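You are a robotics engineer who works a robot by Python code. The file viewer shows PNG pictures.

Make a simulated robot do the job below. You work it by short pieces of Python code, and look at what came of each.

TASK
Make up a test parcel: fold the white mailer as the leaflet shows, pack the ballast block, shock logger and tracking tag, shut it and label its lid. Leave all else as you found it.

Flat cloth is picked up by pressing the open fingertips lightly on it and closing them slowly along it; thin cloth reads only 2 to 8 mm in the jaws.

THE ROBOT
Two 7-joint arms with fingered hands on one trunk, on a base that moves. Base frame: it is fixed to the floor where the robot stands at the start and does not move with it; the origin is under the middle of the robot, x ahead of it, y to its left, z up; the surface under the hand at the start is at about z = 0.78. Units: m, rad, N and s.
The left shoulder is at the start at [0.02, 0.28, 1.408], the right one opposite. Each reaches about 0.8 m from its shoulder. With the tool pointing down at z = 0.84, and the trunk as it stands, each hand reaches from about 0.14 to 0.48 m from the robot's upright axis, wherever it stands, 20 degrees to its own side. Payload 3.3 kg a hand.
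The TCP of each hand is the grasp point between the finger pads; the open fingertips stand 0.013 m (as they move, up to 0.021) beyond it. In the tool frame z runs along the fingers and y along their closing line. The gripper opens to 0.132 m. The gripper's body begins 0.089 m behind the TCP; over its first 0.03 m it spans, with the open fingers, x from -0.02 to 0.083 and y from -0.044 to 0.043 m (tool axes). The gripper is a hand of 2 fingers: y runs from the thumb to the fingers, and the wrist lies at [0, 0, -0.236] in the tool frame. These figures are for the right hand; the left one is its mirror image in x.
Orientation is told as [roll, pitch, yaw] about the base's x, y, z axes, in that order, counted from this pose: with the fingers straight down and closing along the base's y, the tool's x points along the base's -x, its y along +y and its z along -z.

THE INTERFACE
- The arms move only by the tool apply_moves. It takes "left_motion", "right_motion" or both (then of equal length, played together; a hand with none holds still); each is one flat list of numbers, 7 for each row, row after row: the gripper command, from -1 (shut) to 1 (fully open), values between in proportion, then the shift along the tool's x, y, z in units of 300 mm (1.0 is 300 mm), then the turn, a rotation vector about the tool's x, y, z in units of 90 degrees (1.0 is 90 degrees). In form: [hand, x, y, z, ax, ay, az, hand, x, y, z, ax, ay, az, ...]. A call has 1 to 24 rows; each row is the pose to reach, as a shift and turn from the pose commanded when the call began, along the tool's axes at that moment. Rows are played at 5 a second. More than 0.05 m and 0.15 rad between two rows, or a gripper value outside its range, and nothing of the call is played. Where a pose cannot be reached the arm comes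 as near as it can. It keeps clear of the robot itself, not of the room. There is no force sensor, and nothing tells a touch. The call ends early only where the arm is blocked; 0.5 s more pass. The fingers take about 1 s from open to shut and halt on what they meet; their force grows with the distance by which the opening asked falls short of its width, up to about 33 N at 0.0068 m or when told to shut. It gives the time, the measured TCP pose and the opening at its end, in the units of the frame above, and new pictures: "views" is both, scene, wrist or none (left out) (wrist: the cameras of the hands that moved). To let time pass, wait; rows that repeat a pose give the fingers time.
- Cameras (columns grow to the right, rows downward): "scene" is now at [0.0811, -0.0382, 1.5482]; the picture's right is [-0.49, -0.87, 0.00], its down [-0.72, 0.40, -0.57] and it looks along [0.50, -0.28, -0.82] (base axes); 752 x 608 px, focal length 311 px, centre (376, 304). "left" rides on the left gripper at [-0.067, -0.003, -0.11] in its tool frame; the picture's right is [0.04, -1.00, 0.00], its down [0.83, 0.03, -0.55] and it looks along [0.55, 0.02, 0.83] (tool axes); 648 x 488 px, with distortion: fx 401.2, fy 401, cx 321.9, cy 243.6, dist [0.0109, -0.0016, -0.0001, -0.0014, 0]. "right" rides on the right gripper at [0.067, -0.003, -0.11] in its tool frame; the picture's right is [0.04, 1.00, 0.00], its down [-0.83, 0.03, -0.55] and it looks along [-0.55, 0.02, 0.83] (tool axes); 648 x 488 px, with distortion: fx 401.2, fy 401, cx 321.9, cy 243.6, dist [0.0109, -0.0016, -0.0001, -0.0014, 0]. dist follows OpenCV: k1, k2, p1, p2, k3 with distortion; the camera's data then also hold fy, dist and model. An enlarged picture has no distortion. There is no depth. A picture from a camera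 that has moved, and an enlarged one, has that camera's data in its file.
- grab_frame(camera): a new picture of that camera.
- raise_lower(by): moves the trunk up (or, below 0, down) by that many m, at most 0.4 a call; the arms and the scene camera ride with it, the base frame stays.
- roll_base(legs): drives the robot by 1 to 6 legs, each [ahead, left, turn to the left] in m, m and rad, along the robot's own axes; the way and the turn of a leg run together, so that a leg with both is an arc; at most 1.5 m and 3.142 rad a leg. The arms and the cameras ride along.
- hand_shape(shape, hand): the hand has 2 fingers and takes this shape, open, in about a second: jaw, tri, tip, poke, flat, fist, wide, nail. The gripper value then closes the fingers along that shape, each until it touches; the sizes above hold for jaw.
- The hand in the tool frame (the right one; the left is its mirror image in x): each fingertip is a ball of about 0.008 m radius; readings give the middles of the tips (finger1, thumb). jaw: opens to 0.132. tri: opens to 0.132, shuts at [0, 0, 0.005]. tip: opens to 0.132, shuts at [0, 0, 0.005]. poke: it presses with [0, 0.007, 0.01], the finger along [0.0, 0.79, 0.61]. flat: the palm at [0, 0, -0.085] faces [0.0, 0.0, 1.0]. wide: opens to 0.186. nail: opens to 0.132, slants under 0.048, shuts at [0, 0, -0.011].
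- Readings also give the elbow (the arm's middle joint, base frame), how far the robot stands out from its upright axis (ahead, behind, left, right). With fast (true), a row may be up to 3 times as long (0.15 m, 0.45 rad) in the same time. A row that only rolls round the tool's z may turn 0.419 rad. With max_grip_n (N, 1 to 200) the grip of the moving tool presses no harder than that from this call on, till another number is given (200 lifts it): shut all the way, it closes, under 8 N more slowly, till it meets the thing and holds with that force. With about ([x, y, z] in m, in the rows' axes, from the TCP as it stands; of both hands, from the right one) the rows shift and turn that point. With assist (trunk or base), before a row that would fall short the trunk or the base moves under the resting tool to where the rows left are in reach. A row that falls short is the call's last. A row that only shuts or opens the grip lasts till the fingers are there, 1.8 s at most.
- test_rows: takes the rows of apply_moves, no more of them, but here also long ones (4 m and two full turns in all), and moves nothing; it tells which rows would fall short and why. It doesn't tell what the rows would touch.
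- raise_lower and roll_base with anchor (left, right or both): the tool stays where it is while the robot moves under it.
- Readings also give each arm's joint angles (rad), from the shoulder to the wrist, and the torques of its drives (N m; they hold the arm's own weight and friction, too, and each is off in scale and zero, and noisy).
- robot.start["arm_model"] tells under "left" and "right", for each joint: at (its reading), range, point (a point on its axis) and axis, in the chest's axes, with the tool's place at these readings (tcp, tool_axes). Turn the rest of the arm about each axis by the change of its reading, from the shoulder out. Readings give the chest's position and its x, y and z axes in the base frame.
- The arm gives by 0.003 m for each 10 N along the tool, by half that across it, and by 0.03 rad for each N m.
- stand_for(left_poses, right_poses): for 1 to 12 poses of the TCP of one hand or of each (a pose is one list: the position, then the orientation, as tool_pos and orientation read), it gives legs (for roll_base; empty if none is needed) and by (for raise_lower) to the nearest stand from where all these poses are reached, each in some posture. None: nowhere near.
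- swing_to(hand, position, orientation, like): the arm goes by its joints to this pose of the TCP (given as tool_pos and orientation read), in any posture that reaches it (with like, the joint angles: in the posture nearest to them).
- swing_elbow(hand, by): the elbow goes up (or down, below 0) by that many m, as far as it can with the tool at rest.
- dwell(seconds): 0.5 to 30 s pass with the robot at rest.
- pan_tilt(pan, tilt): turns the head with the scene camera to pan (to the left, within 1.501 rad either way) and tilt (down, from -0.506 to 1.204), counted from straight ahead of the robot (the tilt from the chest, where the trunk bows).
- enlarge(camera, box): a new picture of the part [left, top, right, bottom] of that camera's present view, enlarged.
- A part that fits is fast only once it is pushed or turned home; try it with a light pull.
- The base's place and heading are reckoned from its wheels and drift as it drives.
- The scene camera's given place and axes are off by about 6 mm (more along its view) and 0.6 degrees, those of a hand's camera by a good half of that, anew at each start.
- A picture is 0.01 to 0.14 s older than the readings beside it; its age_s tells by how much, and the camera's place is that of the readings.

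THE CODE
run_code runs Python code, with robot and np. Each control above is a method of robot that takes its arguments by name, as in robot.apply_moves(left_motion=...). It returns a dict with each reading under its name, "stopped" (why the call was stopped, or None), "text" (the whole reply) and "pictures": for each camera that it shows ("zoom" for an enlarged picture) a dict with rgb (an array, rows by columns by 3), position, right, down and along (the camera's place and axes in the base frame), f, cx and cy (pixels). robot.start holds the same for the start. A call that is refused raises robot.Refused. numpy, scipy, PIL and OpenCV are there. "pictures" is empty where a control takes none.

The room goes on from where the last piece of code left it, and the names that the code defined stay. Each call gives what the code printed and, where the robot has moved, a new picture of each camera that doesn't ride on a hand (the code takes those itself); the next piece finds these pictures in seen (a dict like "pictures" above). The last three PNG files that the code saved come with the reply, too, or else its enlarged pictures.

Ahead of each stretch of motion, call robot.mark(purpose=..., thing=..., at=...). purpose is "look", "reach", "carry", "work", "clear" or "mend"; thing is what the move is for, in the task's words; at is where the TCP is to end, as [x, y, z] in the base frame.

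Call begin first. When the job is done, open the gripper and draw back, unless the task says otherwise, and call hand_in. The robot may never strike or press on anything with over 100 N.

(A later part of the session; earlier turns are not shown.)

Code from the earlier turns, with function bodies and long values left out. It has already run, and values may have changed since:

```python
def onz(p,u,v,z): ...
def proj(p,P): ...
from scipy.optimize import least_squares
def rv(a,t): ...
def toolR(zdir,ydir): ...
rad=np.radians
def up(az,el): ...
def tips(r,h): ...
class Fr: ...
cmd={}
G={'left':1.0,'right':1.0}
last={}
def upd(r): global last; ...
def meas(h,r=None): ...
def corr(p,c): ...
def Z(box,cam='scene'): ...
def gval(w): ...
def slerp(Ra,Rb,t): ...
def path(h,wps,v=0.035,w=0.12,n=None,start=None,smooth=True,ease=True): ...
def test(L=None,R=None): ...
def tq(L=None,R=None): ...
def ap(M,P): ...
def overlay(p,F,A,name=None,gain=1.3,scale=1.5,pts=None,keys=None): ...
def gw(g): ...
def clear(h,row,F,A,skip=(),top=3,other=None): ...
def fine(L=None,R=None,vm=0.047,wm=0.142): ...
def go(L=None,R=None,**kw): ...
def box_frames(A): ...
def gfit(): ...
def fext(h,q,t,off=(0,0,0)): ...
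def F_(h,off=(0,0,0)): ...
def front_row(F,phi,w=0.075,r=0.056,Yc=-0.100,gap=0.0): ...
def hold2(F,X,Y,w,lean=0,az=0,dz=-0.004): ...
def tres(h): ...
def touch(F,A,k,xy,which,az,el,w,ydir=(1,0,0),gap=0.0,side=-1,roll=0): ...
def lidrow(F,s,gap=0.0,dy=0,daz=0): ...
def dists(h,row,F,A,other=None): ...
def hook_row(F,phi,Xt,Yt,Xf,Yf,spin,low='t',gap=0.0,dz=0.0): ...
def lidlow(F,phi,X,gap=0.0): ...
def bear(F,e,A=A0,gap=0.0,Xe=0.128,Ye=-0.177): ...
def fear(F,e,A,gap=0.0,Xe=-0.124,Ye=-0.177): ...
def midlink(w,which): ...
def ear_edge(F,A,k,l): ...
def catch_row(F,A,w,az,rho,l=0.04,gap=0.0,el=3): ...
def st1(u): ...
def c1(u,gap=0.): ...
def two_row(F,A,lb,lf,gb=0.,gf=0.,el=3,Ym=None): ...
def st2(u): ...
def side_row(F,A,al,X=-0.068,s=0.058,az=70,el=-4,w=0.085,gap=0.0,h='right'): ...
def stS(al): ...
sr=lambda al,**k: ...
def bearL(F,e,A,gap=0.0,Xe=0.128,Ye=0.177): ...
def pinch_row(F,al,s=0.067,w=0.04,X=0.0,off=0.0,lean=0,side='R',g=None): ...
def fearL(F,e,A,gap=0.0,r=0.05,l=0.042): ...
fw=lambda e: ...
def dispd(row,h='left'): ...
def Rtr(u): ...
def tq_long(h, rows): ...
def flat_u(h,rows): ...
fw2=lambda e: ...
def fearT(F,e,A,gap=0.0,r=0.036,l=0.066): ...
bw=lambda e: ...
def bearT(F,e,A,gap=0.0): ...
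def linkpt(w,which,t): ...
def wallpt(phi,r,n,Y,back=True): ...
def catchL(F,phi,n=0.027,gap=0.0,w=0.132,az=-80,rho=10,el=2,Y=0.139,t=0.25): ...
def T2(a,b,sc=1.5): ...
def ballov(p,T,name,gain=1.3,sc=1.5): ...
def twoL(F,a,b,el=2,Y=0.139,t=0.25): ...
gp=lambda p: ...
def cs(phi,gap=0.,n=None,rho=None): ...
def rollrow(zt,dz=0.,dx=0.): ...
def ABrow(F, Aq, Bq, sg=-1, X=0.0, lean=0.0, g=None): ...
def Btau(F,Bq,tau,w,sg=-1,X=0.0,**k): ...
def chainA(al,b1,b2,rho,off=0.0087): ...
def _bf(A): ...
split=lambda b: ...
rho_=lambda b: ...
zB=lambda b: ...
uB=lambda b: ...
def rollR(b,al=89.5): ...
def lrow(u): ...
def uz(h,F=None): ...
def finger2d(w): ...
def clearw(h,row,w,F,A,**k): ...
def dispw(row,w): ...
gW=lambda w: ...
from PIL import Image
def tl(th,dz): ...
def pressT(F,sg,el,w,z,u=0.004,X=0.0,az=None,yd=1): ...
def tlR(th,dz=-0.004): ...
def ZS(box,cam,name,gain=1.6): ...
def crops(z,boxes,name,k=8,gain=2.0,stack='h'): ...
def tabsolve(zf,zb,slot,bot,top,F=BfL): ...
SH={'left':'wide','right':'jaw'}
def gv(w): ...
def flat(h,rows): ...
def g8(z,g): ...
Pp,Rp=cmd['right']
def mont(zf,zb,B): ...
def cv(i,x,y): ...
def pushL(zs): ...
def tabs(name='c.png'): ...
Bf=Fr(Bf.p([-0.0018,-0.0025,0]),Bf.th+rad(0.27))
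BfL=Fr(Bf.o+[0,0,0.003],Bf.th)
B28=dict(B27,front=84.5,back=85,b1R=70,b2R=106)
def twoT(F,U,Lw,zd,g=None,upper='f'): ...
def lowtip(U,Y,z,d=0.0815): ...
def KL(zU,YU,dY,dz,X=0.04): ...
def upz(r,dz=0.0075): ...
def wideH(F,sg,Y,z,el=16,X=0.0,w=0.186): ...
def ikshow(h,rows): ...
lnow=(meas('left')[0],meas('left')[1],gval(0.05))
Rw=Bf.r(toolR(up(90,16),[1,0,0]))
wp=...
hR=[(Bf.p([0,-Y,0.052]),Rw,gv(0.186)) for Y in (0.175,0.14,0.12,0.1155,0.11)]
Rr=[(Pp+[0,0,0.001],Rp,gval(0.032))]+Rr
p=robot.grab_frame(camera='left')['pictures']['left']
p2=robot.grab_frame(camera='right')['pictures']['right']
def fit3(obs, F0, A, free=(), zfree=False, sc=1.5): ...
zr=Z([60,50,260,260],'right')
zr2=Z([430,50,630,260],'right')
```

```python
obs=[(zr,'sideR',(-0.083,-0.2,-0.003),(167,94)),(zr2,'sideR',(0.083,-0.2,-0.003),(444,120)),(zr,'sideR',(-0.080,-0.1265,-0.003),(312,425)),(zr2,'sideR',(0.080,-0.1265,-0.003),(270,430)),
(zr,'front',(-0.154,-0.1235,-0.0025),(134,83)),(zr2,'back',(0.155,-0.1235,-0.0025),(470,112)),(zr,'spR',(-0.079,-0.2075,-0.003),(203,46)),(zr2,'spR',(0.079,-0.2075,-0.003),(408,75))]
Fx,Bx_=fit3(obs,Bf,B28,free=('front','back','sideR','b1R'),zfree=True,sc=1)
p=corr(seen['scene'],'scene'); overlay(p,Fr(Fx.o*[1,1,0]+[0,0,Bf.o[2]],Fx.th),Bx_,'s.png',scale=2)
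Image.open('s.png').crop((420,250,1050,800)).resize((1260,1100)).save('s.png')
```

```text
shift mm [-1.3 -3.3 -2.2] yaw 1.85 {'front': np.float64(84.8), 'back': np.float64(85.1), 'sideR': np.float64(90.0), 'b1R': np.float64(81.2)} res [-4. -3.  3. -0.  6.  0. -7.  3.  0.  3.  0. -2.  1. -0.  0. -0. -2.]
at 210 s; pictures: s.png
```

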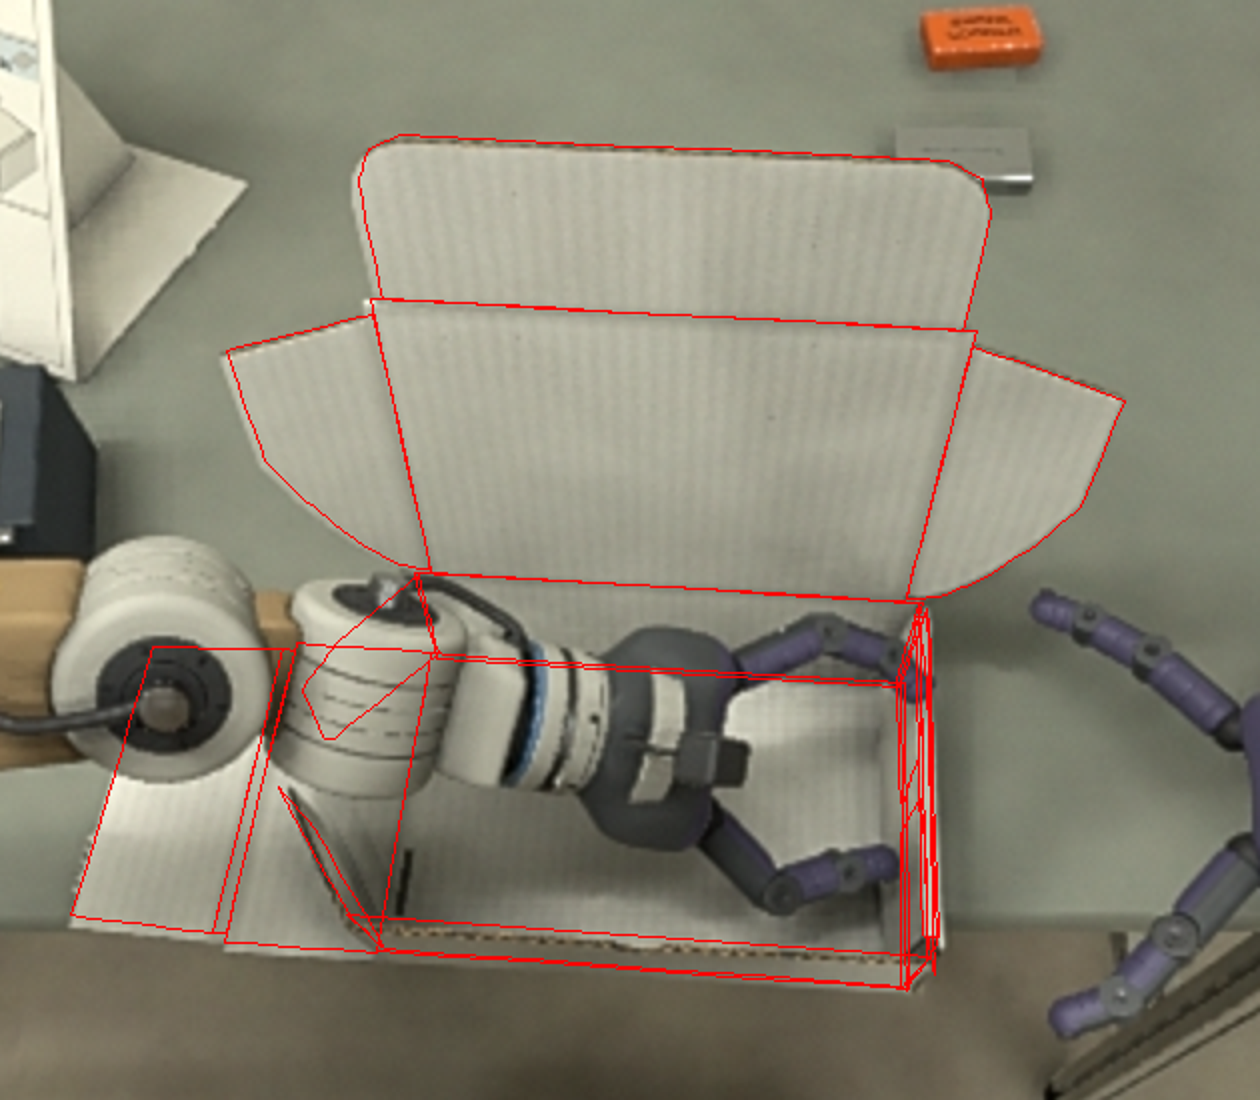

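```python
Bprev=Bf
Bf=Fr(Bprev.p([-0.0015,-0.0024,0]),Bprev.th+rad(1.8)); BfL=Fr(Bf.o+[0,0,0.003],Bf.th)
Rw=Bf.r(toolR(up(90,16),[1,0,0]))
Rr=[(Bf.p([0,-Y,z]),Rw,gv(w)) for Y,z,w in ((0.155,0.054,0.186),(0.13,0.053,0.186),(0.1185,0.053,0.186),(0.1185,0.053,0.174),(0.1185,0.053,0.158))]
robot.mark(purpose='mend',thing='front and back walls of the mailer',at=list(Rr[-1][0]))
go(R=Rr,max_grip_n=16)
print(F_('right'),F_('left'),Bf.inv(tips(last,'left')).round(4).tolist(),Bf.inv(tips(last,'right')).round(4).tolist())
B29=dict(B28,front=89,back=89,b1R=75,b2R=102)
p=robot.grab_frame(camera='left')['pictures']['left']; overlay(p,BfL,B29,'l.png')
p2=robot.grab_frame(camera='right')['pictures']['right']; overlay(p2,Bf,B29,'r.png')
ZS([255,270,355,330],'left','z0.png',1.8);
```

```text
right RB [ 0.3196 -0.1245  0.8368] err mm [-0.4 -0.7 -0.1] rot [ 0.002  0.    -0.008] w 0.1688 
   q [0.831, 0.906, -1.752, 1.583, 0.007, 0.632, 2.272] tau [6.51, 1.4, 2.37, 4.06, 0.6, 0.58, -0.04] tips [[0.0002, 0.0906, -0.006], [-0.0001, -0.0923, -0.0072]]
t 212.1 chest [0.052, 0.1074, 1.2342]
[-1.3  5.2 -1.8] [ 2.7 -1.1 -8.6] [[0.0327, -0.1175, 0.0797], [-0.0396, -0.1078, 0.0432]] [[0.0902, -0.1257, 0.0547], [-0.0927, -0.1254, 0.0548]]
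at 212 s; pictures: scene, l.png, r.png, z0.png
```

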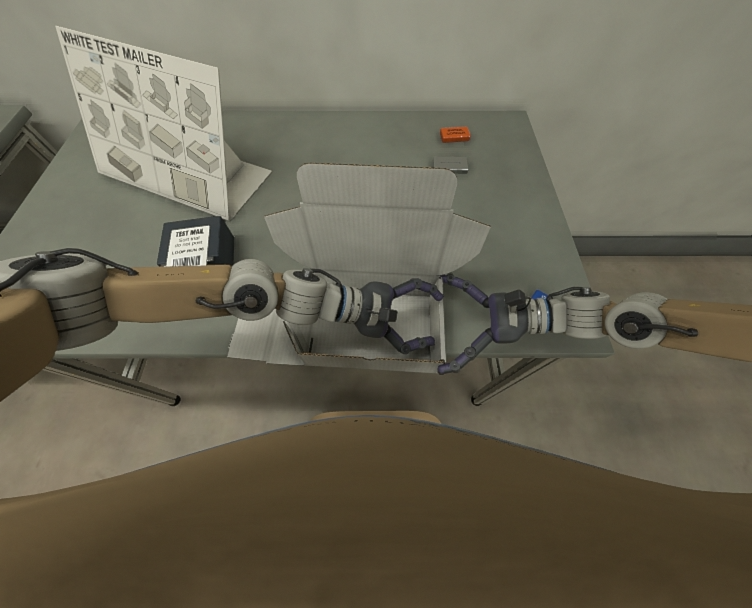

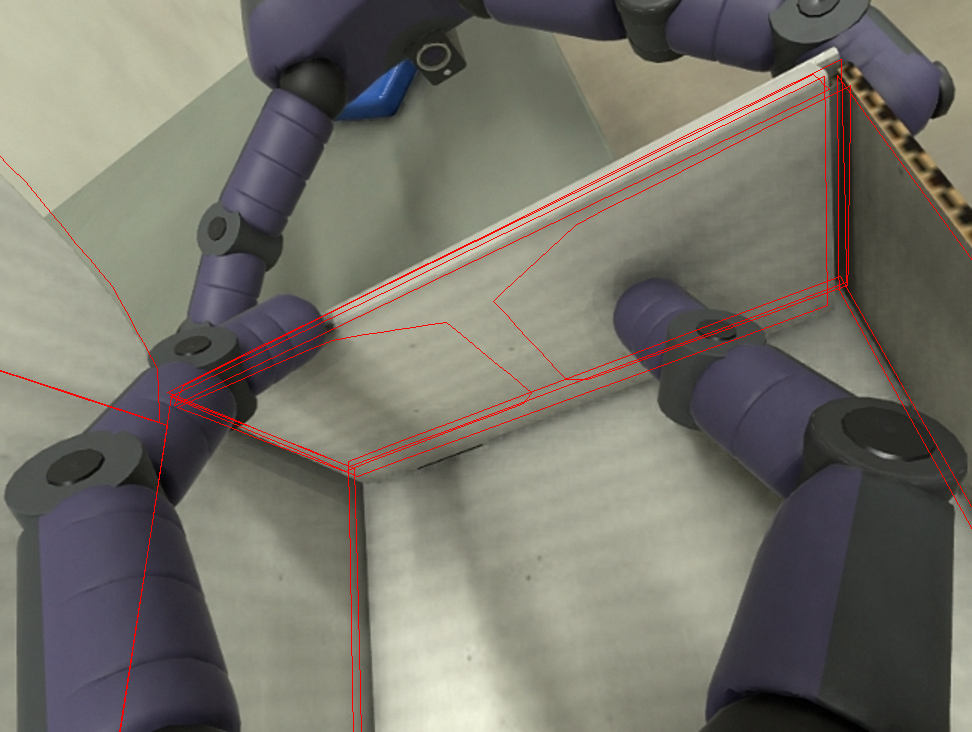

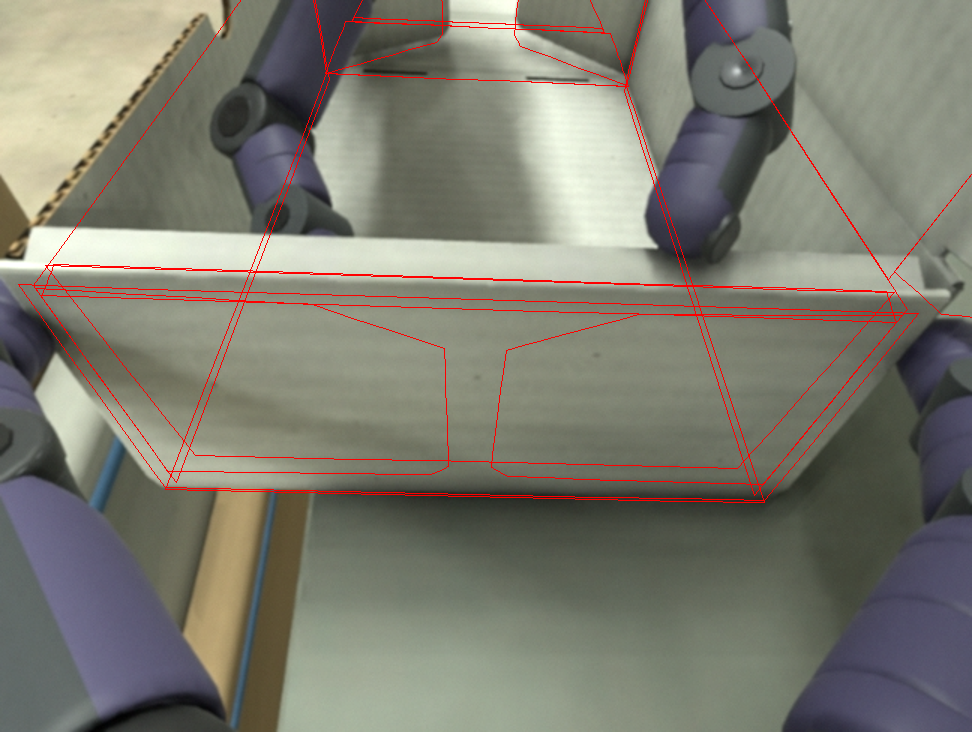

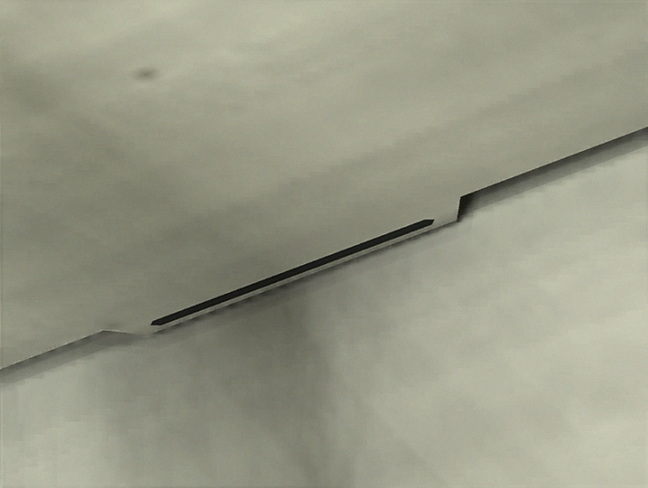

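```python
PK,RK=cmd['left']; UK=PK+RK@[0,0.0408,0.0055]
def KM(yaw,dz,dY=0.0):
    Q=rv([0,0,1],rad(yaw)); return (UK+Q@(PK-UK)+Bf.R@[0,dY,dz],Q@RK,gval(0.065))
Lr=[KM(1.2,0),KM(2.4,0),KM(3.4,-0.001),KM(3.4,-0.004,0.0003),KM(3.4,-0.007,0.0006)]
robot.mark(purpose='work',thing='right inner wall of the mailer',at=list(Lr[-1][0]))
try: go(L=Lr)
except RuntimeError as e: print(e)
def lookK():
    print(F_('right'),F_('left'),Bf.inv(tips(last,'left')).round(4).tolist(),Bf.inv(tips(last,'right')).round(4).tolist())
    p=robot.grab_frame(camera='left')['pictures']['left']; Image.fromarray(g8(p,1.3)).resize((972,732),Image.BICUBIC).save('l.png')
    ZS([255,260,365,340],'left','z0.png',1.8); ZS([500,130,648,240],'right','z1.png',1.2)
lookK()
```

```text
left RB [ 0.3158 -0.1143  0.8451] err mm [-2.2 -1.1  9. ] rot [-0.021 -0.018 -0.02 ] w 0.0654 
   q [0.892, 0.318, -1.691, 1.578, -0.157, -0.033, 1.89] tau [6.16, 3.38, -0.73, -4.34, -1.69, -3.3, 0.81] tips [[0.0004, 0.0443, 0.0049], [0.0005, -0.0379, 0.0038]]
t 213.6 chest [0.0519, 0.1089, 1.2338]
[-1.1  5.9 -1.7] [  6.7  -4.5 -20.3] [[0.0351, -0.1166, 0.0792], [-0.0378, -0.1099, 0.0418]] [[0.0897, -0.1255, 0.0549], [-0.0932, -0.1253, 0.0548]]
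at 214 s; pictures: scene, l.png, z0.png, z1.png
```

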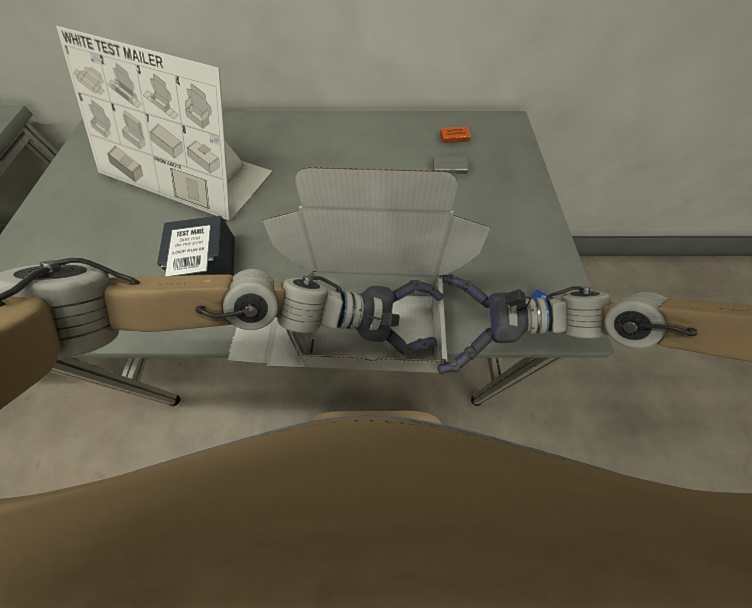

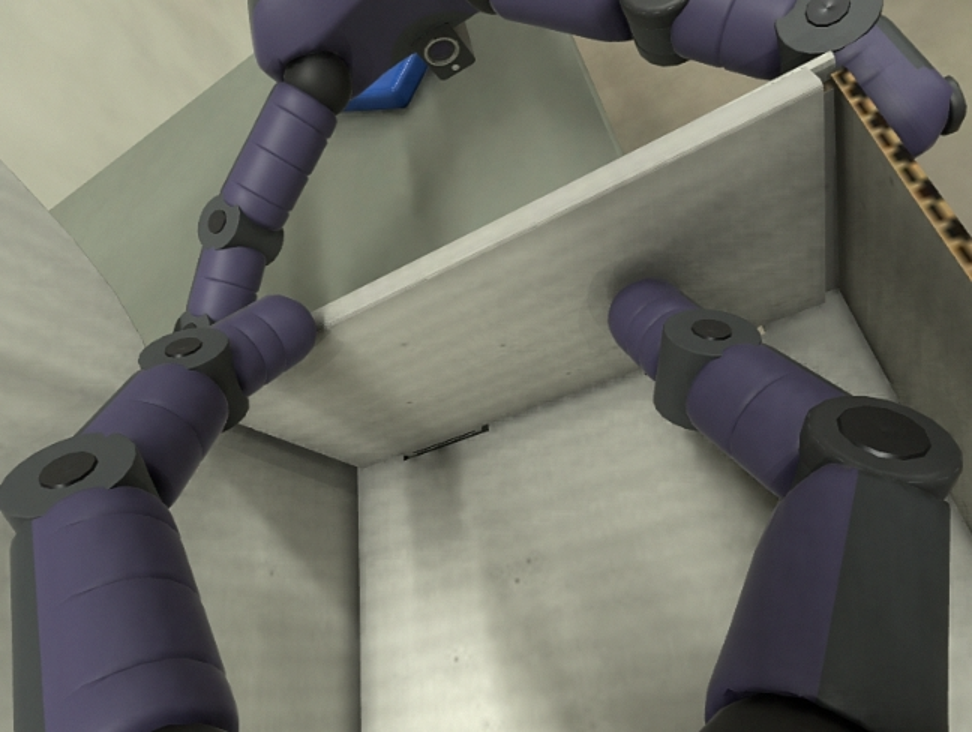

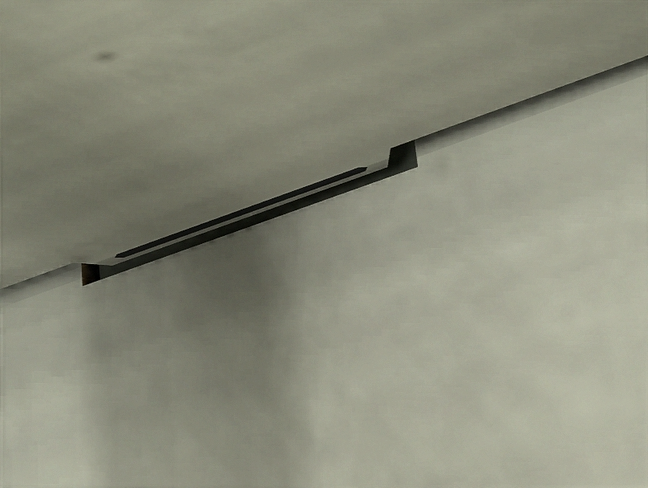

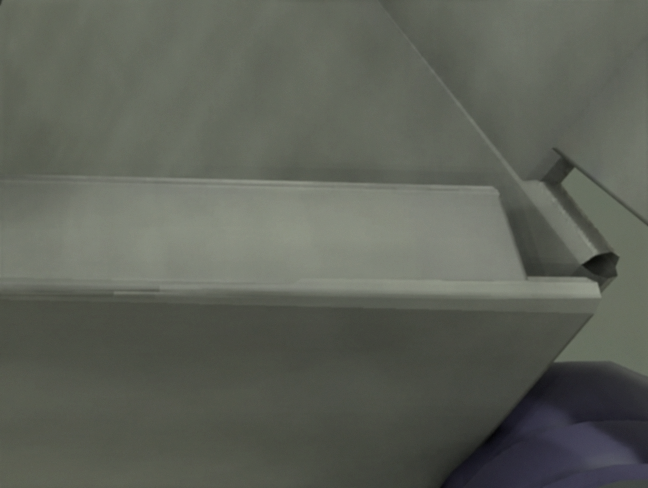

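```python
zt=Z([255,260,365,340],'left')
def mont1(z,B,gain=2.4):
    Image.fromarray(crops(z,B,None,gain=gain)).save('c.png')
B1x=[(65,245,140,295),(355,128,430,178)]; mont1(zt,B1x)
def tab1(z,slot,bot,top=None,F=None):
    F=F or BfL
    def pts(L,h): return np.array([F.inv(onz(z,u-0.5,v-0.5,F.o[2]+h)) for (u,v) in L])
    S=pts(slot,0); e=(S[1]-S[0])[:2]; Ls=np.linalg.norm(e); e/=Ls; n=np.array([-e[1],e[0]]); n*=np.sign(n[1]*S[0,1]); c=S[:,:2].mean(0); print('slot',S[:,:2].round(4).tolist(),'len',round(Ls,4))
    for nm,L in(('bottom',bot),('top',top)):
        if L is None: continue
        hs=np.linspace(-0.006,0.012,181); er=[(pts(L,h)[:,:2].mean(0)-c)@e for h in hs]; h=hs[np.argmin(np.abs(er))]; T_=pts(L,h)
        print(nm,'h',round(h*1000,1),'d',((T_[:,:2]-c)@n*1000).round(2),'len',np.linalg.norm(T_[1]-T_[0]).round(4))
```

```text
at 214 s; pictures: c.png
```

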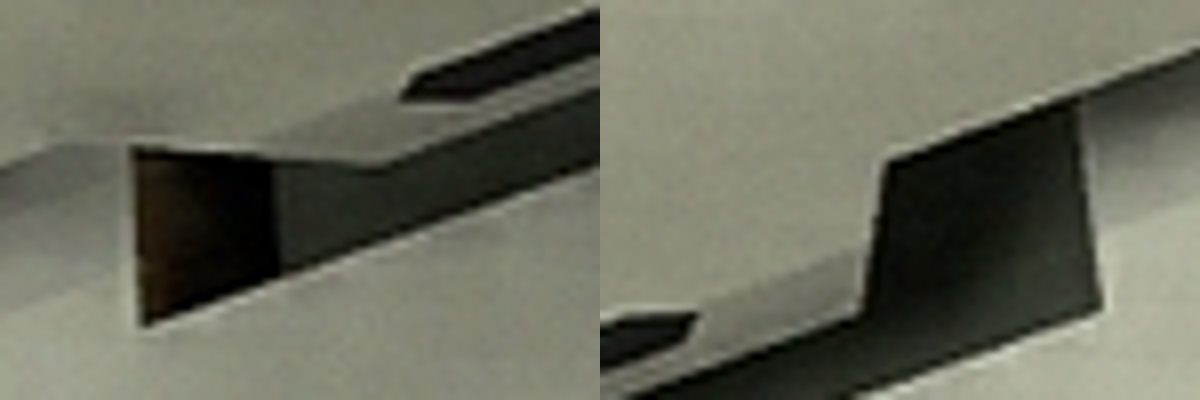

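```python
def c1_(i,x,y): return (B1x[i][0]+(x-600*i)/8,B1x[i][1]+y/8)
tab1(zt,[c1_(0,140,328),c1_(1,1103,308)],[c1_(0,385,166),c1_(1,864,315)],[c1_(0,65,140),c1_(1,888,162)])
```

```text
slot [[0.0549, -0.1172], [0.0215, -0.1183]] len 0.0334
bottom h -0.5 d [1.11 1.1 ] len 0.0275
top h 2.5 d [1.13 1.07] len 0.0315
at 214 s; pictures: none, as the robot has not moved
```

```python
Lr=[KM(3.4,-0.010,0.001),KM(3.4,-0.013,0.0014),KM(3.4,-0.016,0.0018)]
try: go(L=Lr)
except RuntimeError as e: print(e)
lookK()
```

```text
!! None []
left RB [ 0.3138 -0.1153  0.8415] err mm [-4.2 -3.3 14.4] rot [-0.037 -0.04  -0.024] w 0.0658 
   q [0.873, 0.314, -1.695, 1.557, -0.131, -0.01, 1.852] tau [2.86, 7.69, -3.77, -8.63, -3.19, -6.06, 1.25] tips [[0.0, 0.0465, 0.0043], [0.0009, -0.0361, 0.0036]]
short at rows 0-3
[-1.9  6.9 -2.1] [ 11.8  -7.2 -34. ] [[0.0344, -0.1174, 0.0783], [-0.0374, -0.1109, 0.038]] [[0.0894, -0.1233, 0.0543], [-0.0921, -0.1244, 0.0544]]
at 215 s; pictures: scene, l.png, z0.png, z1.png
```

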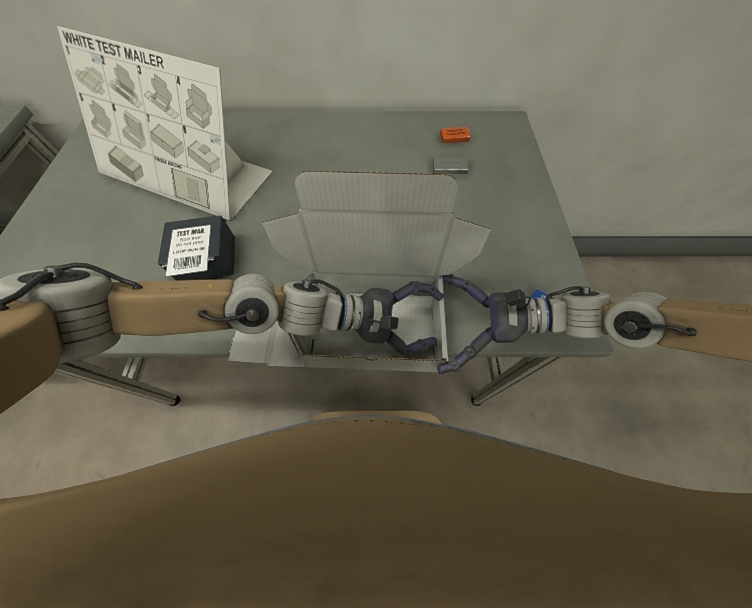

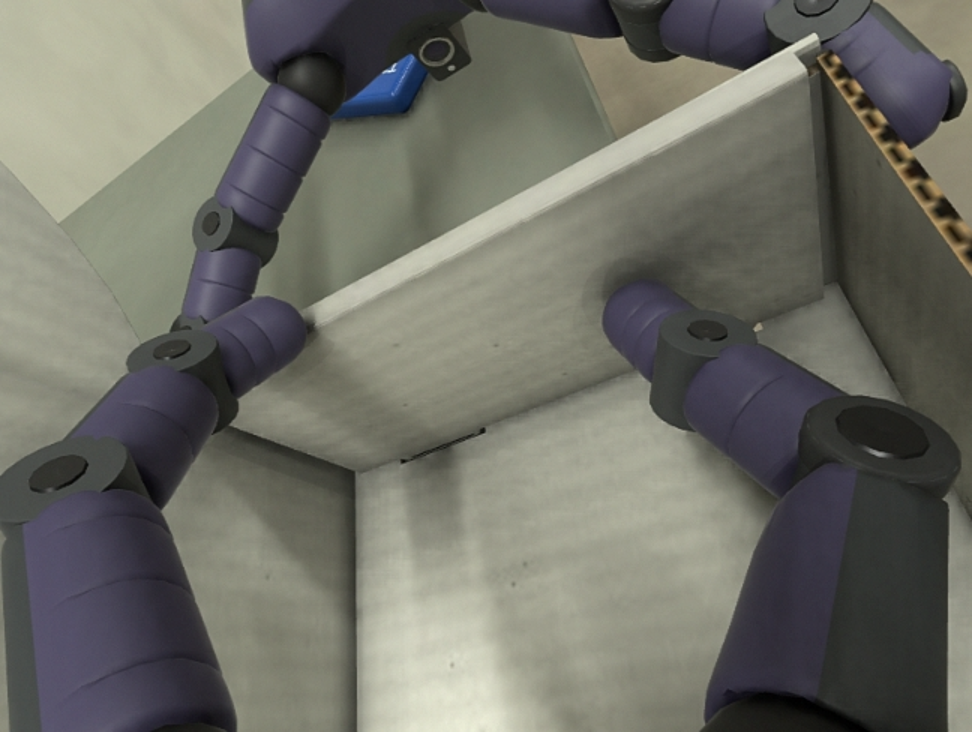

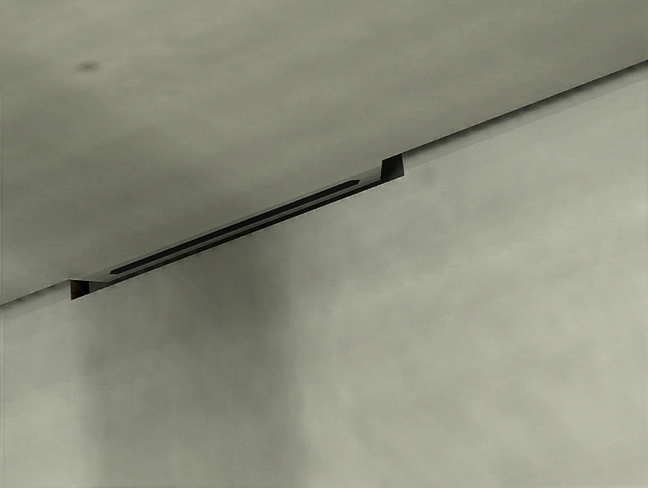

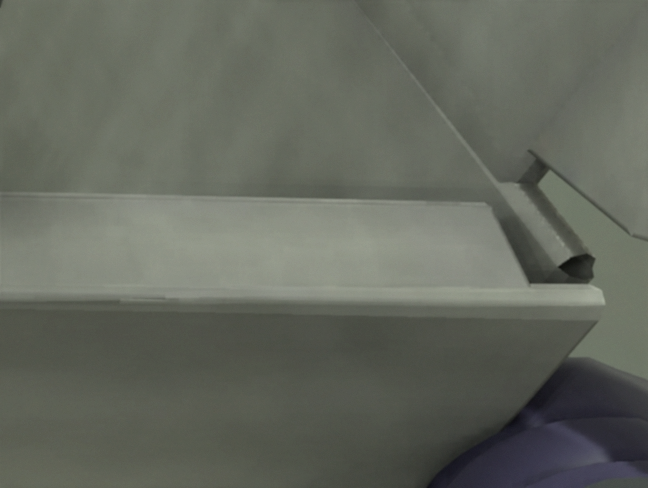

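```python
def KM2(yaw,dz,dY,dX):
    r=KM(yaw,dz,dY); return (r[0]+Bf.R@[dX,0,0],r[1],r[2])
Lr=[KM2(3.2,-0.019,0.0026,-0.002),KM2(3.0,-0.022,0.0034,-0.003),KM2(2.8,-0.025,0.0042,-0.004)]
try: go(L=Lr)
except RuntimeError as e: print(e)
lookK()
```

```text
!! None []
left RB [ 0.3096 -0.113   0.8394] err mm [-4.7 -4.1 21.3] rot [-0.05  -0.067 -0.022] w 0.0613 
   q [0.852, 0.321, -1.705, 1.55, -0.101, 0.003, 1.805] tau [1.14, 11.62, -6.24, -12.22, -4.54, -7.67, 1.89] tips [[0.0006, 0.0515, 0.0044], [0.0006, -0.025, 0.0033]]
short at rows 0-3
[-2.3  6.9 -1.9] [ 13.1  -3.8 -41.3] [[0.034, -0.1158, 0.0794], [-0.0319, -0.1096, 0.0411]] [[0.0902, -0.1247, 0.0544], [-0.091, -0.1235, 0.0533]]
at 216 s; pictures: scene, l.png, z0.png, z1.png
```

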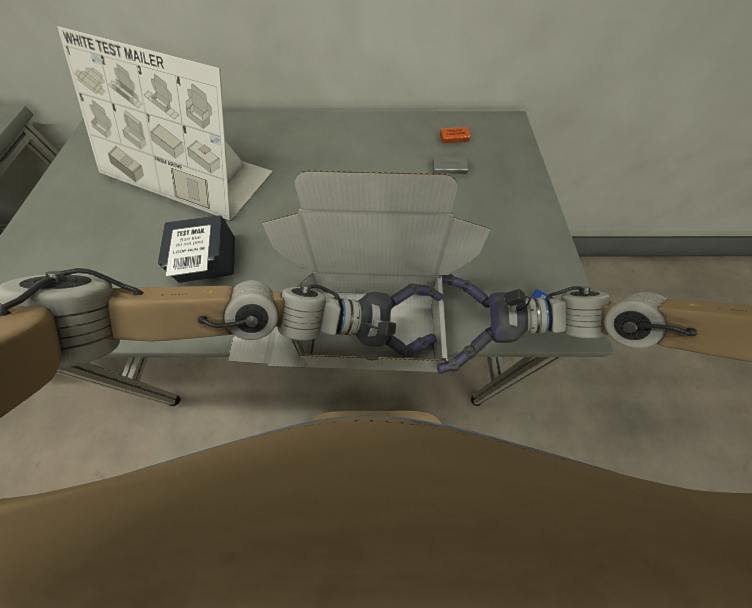

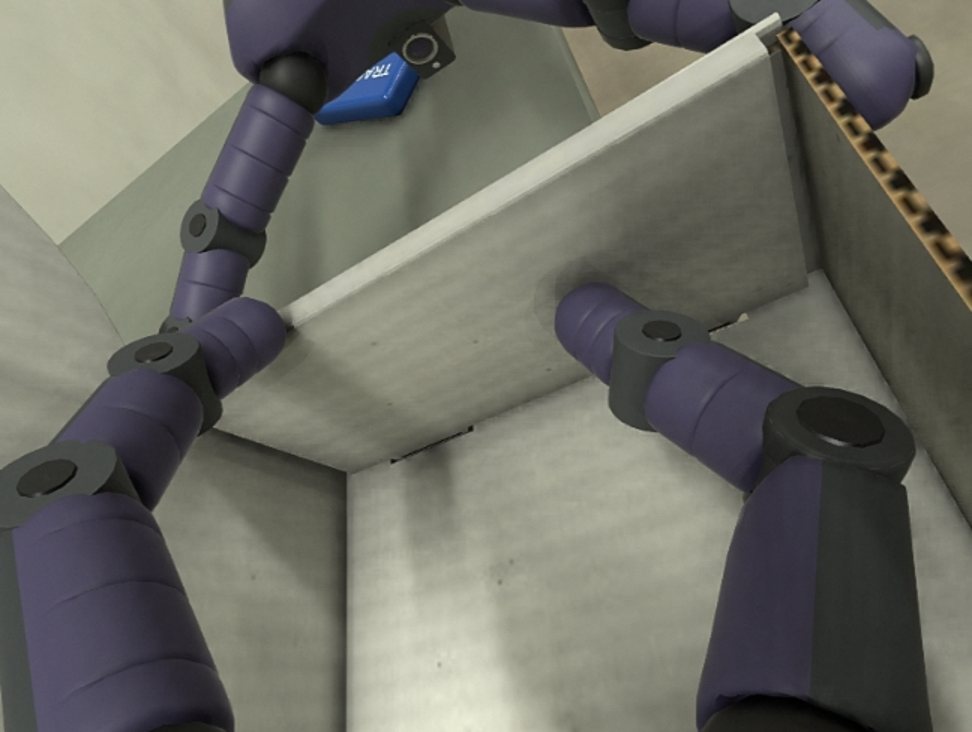

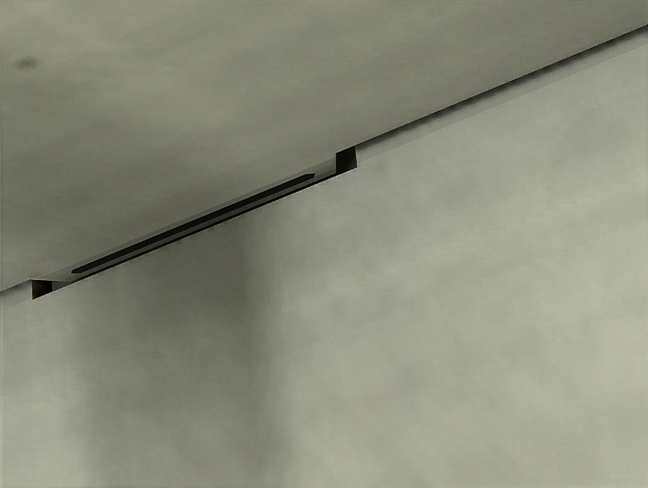

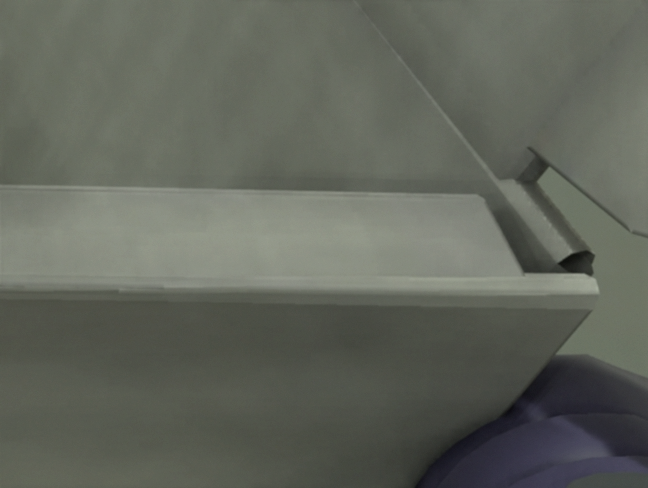

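```python
zt=Z([255,260,365,340],'left'); B1x=[(15,260,90,310),(300,133,375,183)]; mont1(zt,B1x,3.0)
```

```text
at 216 s; pictures: c.png
```

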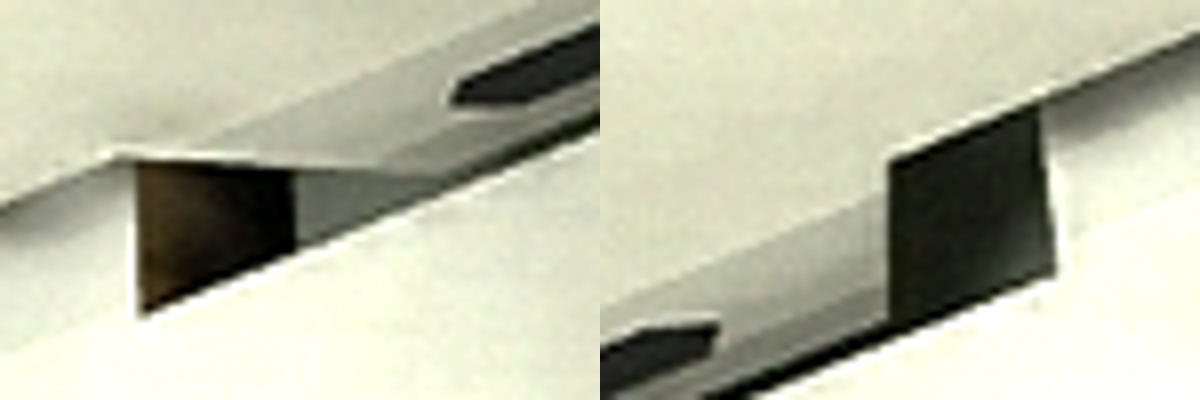

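```python
tab1(zt,[c1_(0,138,318),c1_(1,1057,275)],[c1_(0,432,178),c1_(1,888,320)],[c1_(0,115,155),c1_(1,889,160)])
```

```text
slot [[0.0562, -0.1171], [0.0226, -0.1183]] len 0.0336
bottom h -1.5 d [1.12 1.14] len 0.0278
top h 1.4 d [1.14 1.13] len 0.0317
at 216 s; pictures: none, as the robot has not moved
```

```python
Lr=[KM2(3.0,-0.016,0.0024,-0.003),KM2(3.1,-0.006,0.001,-0.002),KM2(3.1,0.001,0.0,-0.001),KM2(3.1,0.004,0.0,-0.001)]
try: go(L=Lr)
except RuntimeError as e: print(e)
lookK()
```

```text
left RB [ 0.317  -0.113   0.8476] err mm [-0.   0.5  0.5] rot [-0.004 -0.002 -0.001] w 0.065 
   q [0.906, 0.323, -1.7, 1.604, -0.161, -0.066, 1.925] tau [9.83, -2.63, 4.26, 3.51, 0.56, 0.41, 0.17] tips [[-0.0001, 0.0416, 0.0056], [-0.0001, -0.0407, 0.0038]]
t 217.4 chest [0.0534, 0.1085, 1.2341]
[-1.5  4.4 -1.6] [-0.7 -1.7 -1. ] [[0.0341, -0.1156, 0.0798], [-0.0397, -0.1087, 0.044]] [[0.0874, -0.1234, 0.054], [-0.0913, -0.1246, 0.0542]]
at 217 s; pictures: scene, l.png, z0.png, z1.png
```

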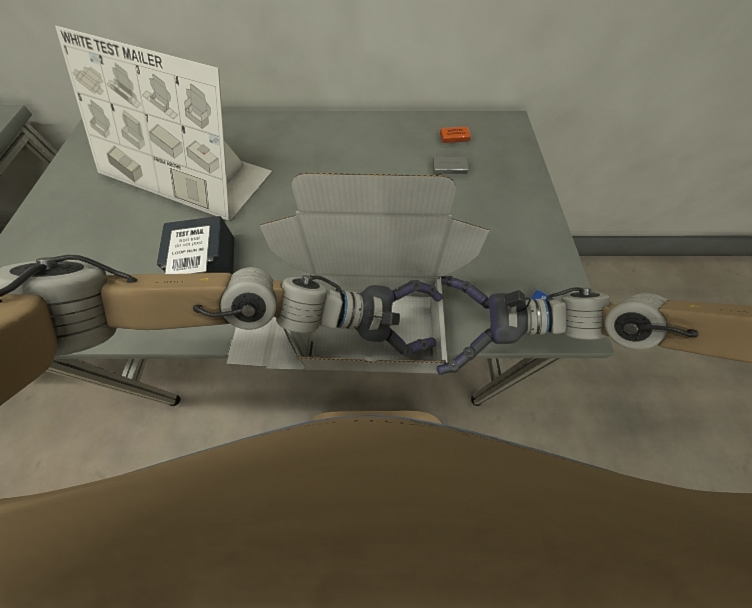

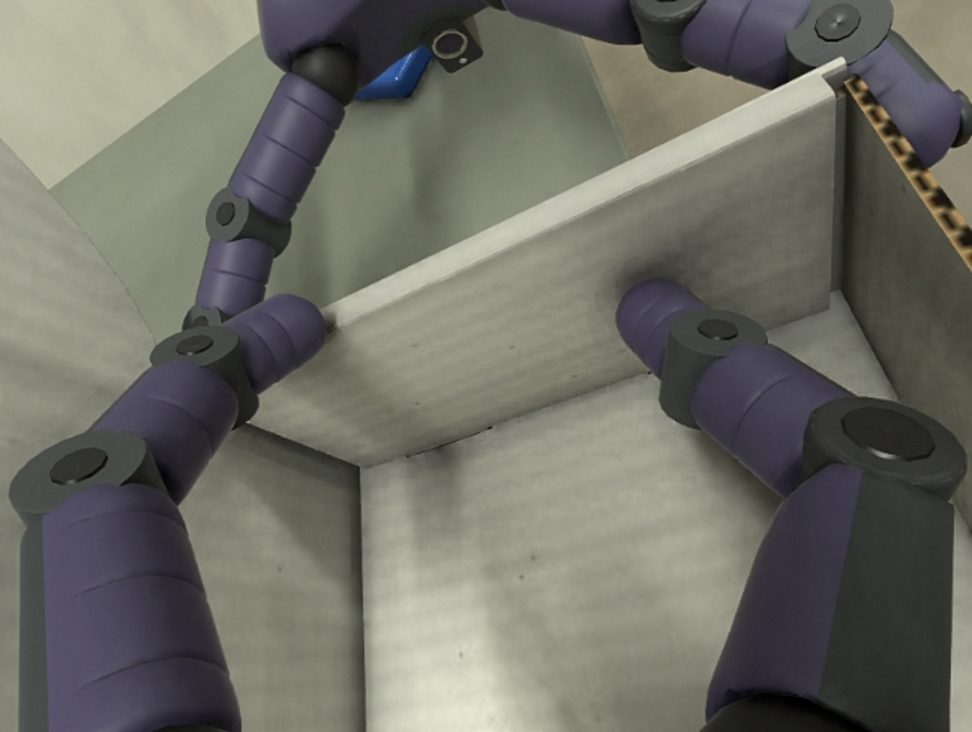

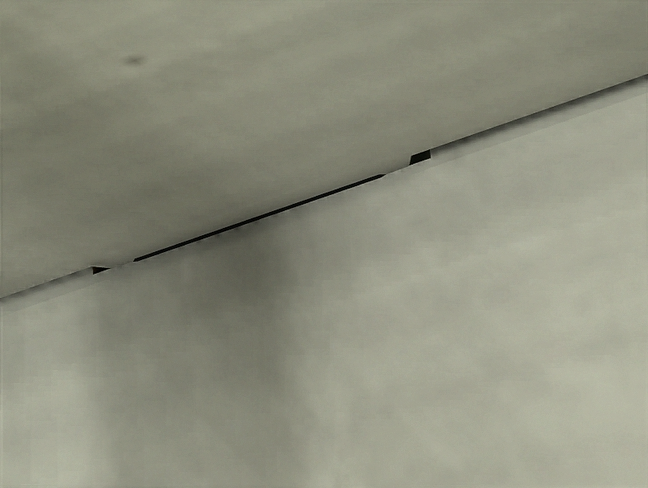

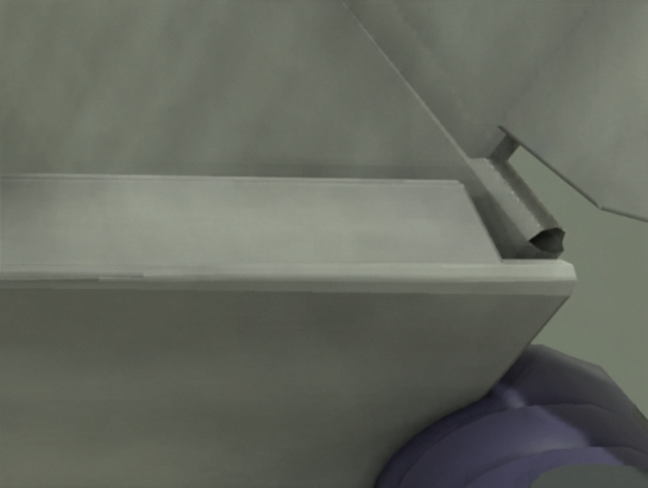

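```python
pl=corr(robot.grab_frame(camera='left')['pictures']['left'],'left') if 0 else Z([0,0,648,488],'left')
zt=Z([255,260,365,340],'left')
Image.fromarray(g8(pl,1.3)).resize((1296,976),Image.BICUBIC).save('l.png')
zs=Z([215,300,455,385],'scene'); Image.fromarray(g8(zs,1.2)).resize((1504,1216),Image.BICUBIC).save('s.png')
```

```text
at 217 s; pictures: l.png, s.png
```

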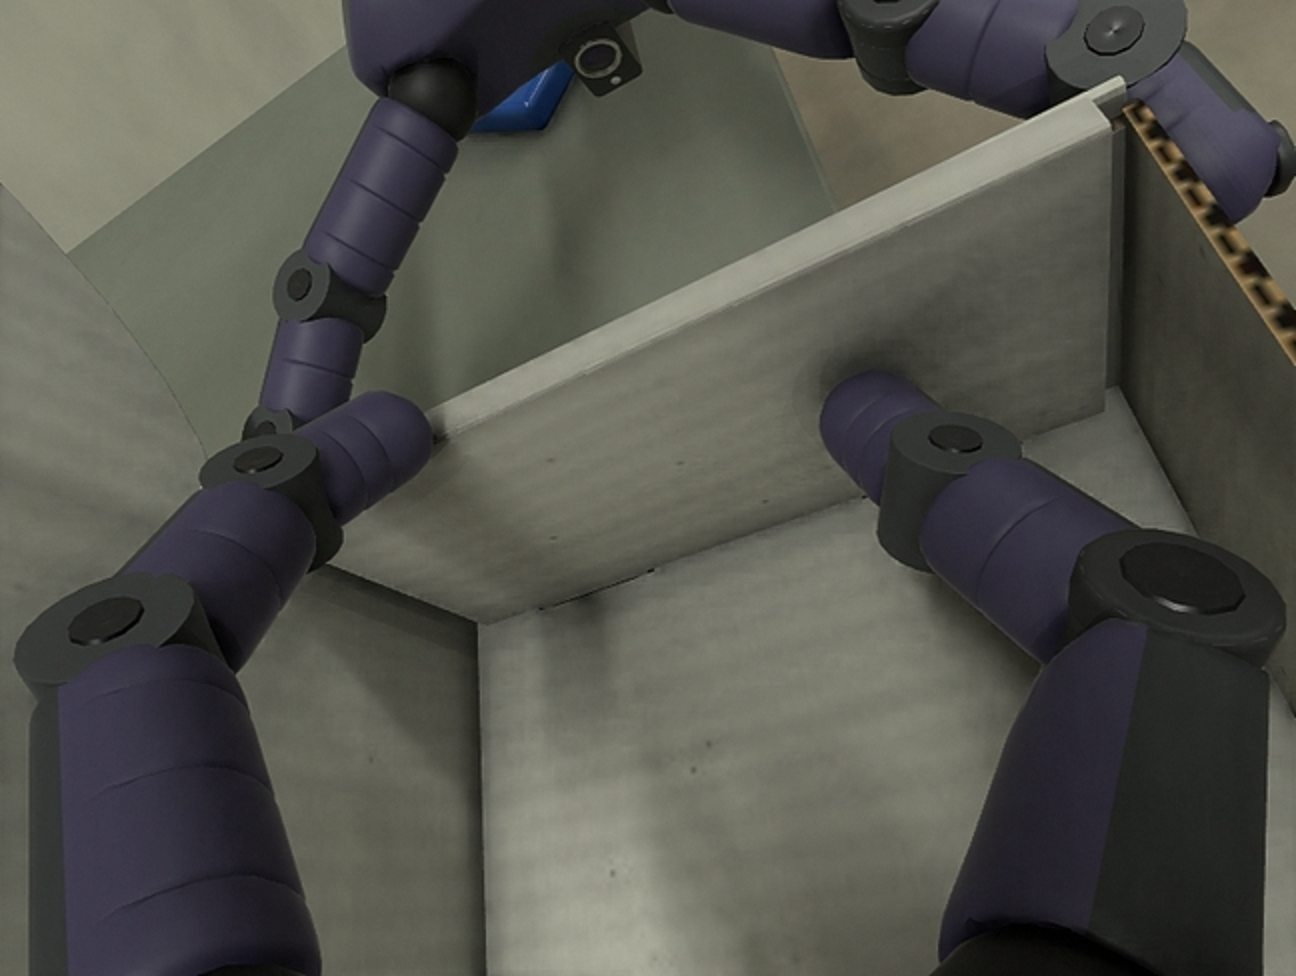

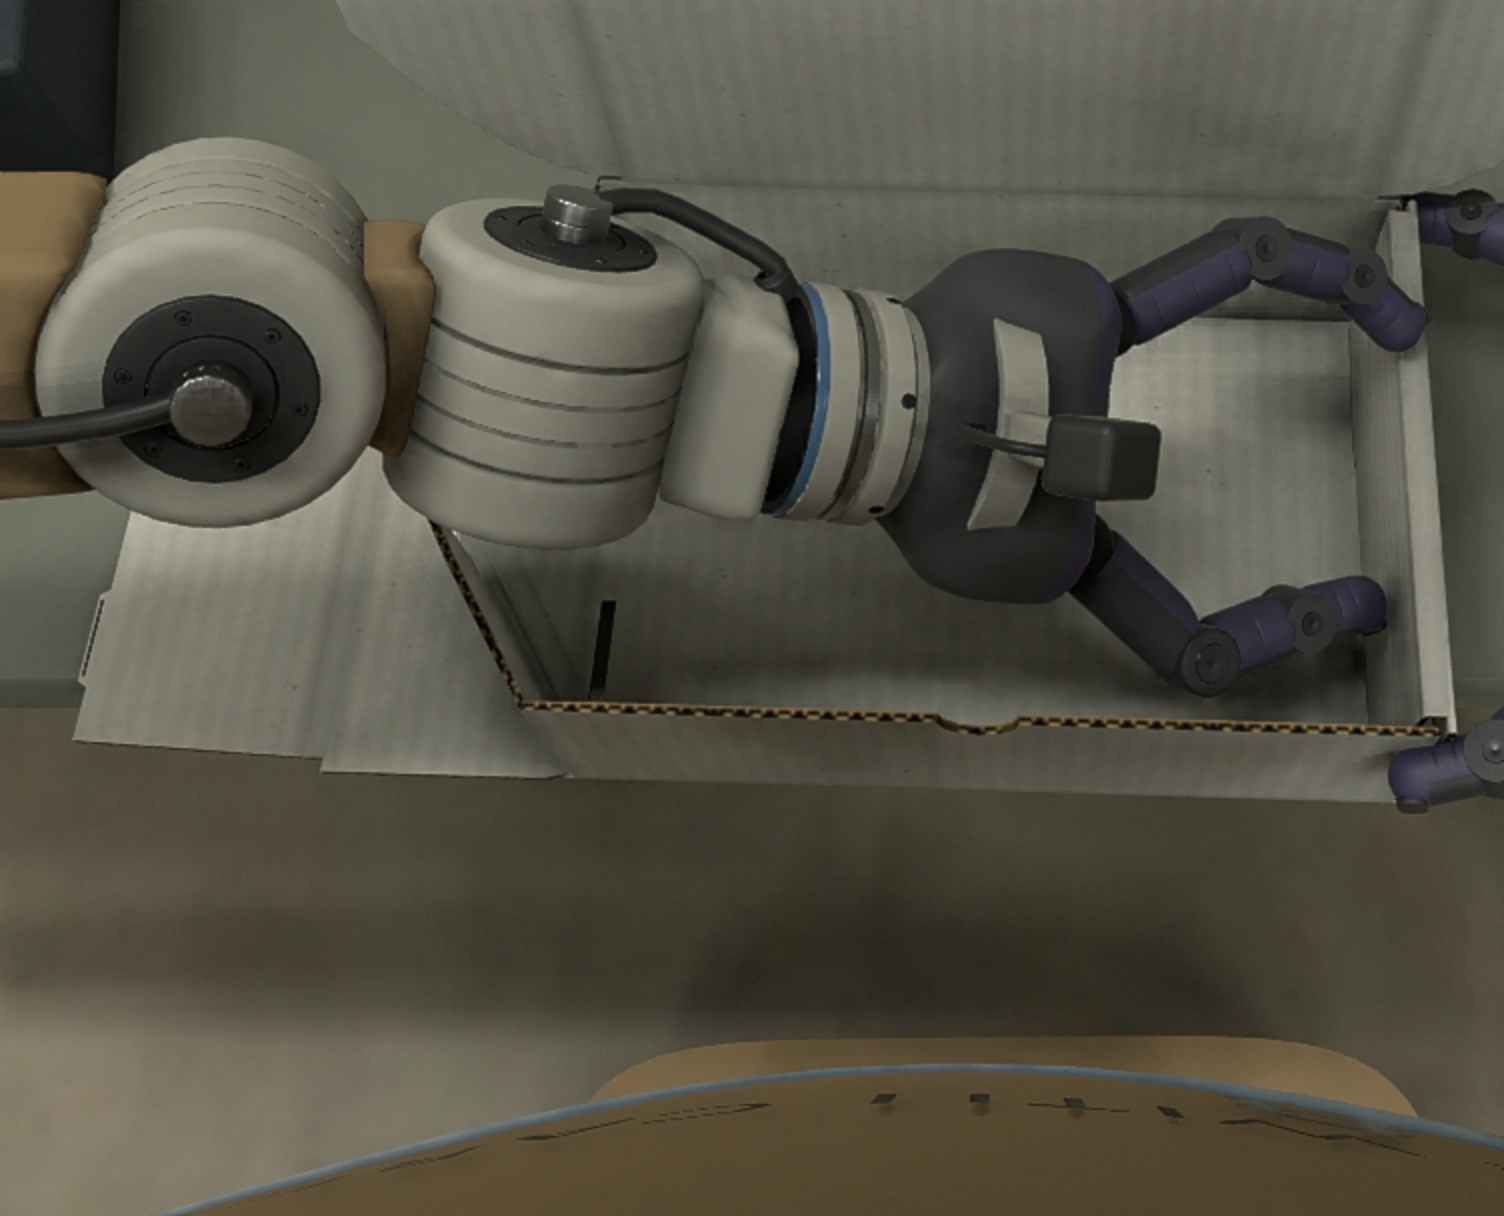

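```python
B30=dict(B29,front=90.5,back=90.5,b1R=82,b2R=97.5)
obsL=[(pl,'base',(0.0599,-0.1173,0),(540,611)),(pl,'base',(0.0261,-0.1173,0),(655,573)),(pl,'base',(-0.0261,-0.1173,0),(863,499)),(pl,'inR',(-0.0755,-0.277,-0.003),(1105,410)),(pl,'inR',(0.0755,-0.277,-0.003),(478,622)),(pl,'inR',(-0.079,-0.2068,-0.003),(1111,130))]
FL_,_=fit3(obsL,BfL,B30,free=('sideR',),zfree=True,sc=2)
obsS=[(zs,'inL',(-0.0755,0.277,0),(74,740)),(zs,'sideL',(-0.083,0.2,0),(321,772)),(zs,'front',(-0.154,0.1235,-0.0015),(522,706)),(zs,'front',(-0.154,-0.1235,-0.0015),(1440,732)),(zs,'base',(-0.0261,0.1195,0),(609,601))]
FS_,_=fit3(obsS,Bf,B30,free=('front',),sc=2)
for F_x in (FL_,FS_): print(Bf.inv(F_x.p([0.04,-0.12,0])),Bf.inv(F_x.p([-0.04,-0.12,0])),Bf.inv(F_x.p([0,0.2,0])))
```

```text
shift mm [-7.5 -1.5 -2.8] yaw 2.36 {'sideR': np.float64(89.4)} res [-2. -0. -2. -1. -2.  2. -2.  1.  5.  1.  2. -1. -3.]
shift mm [-6.2 -1.1  0. ] yaw 2.56 {'front': np.float64(89.7)} res [-0.  0. -0. -0. -1. -0.  1. -0.  1.  0.  0.]
[ 0.0375 -0.1197  0.0002] [-0.0425 -0.123   0.0002] [-0.0157  0.1984  0.0002]
[ 0.0392 -0.1191  0.    ] [-0.0407 -0.1227  0.    ] [-0.0151  0.1987  0.    ]
at 217 s; pictures: none, as the robot has not moved
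```

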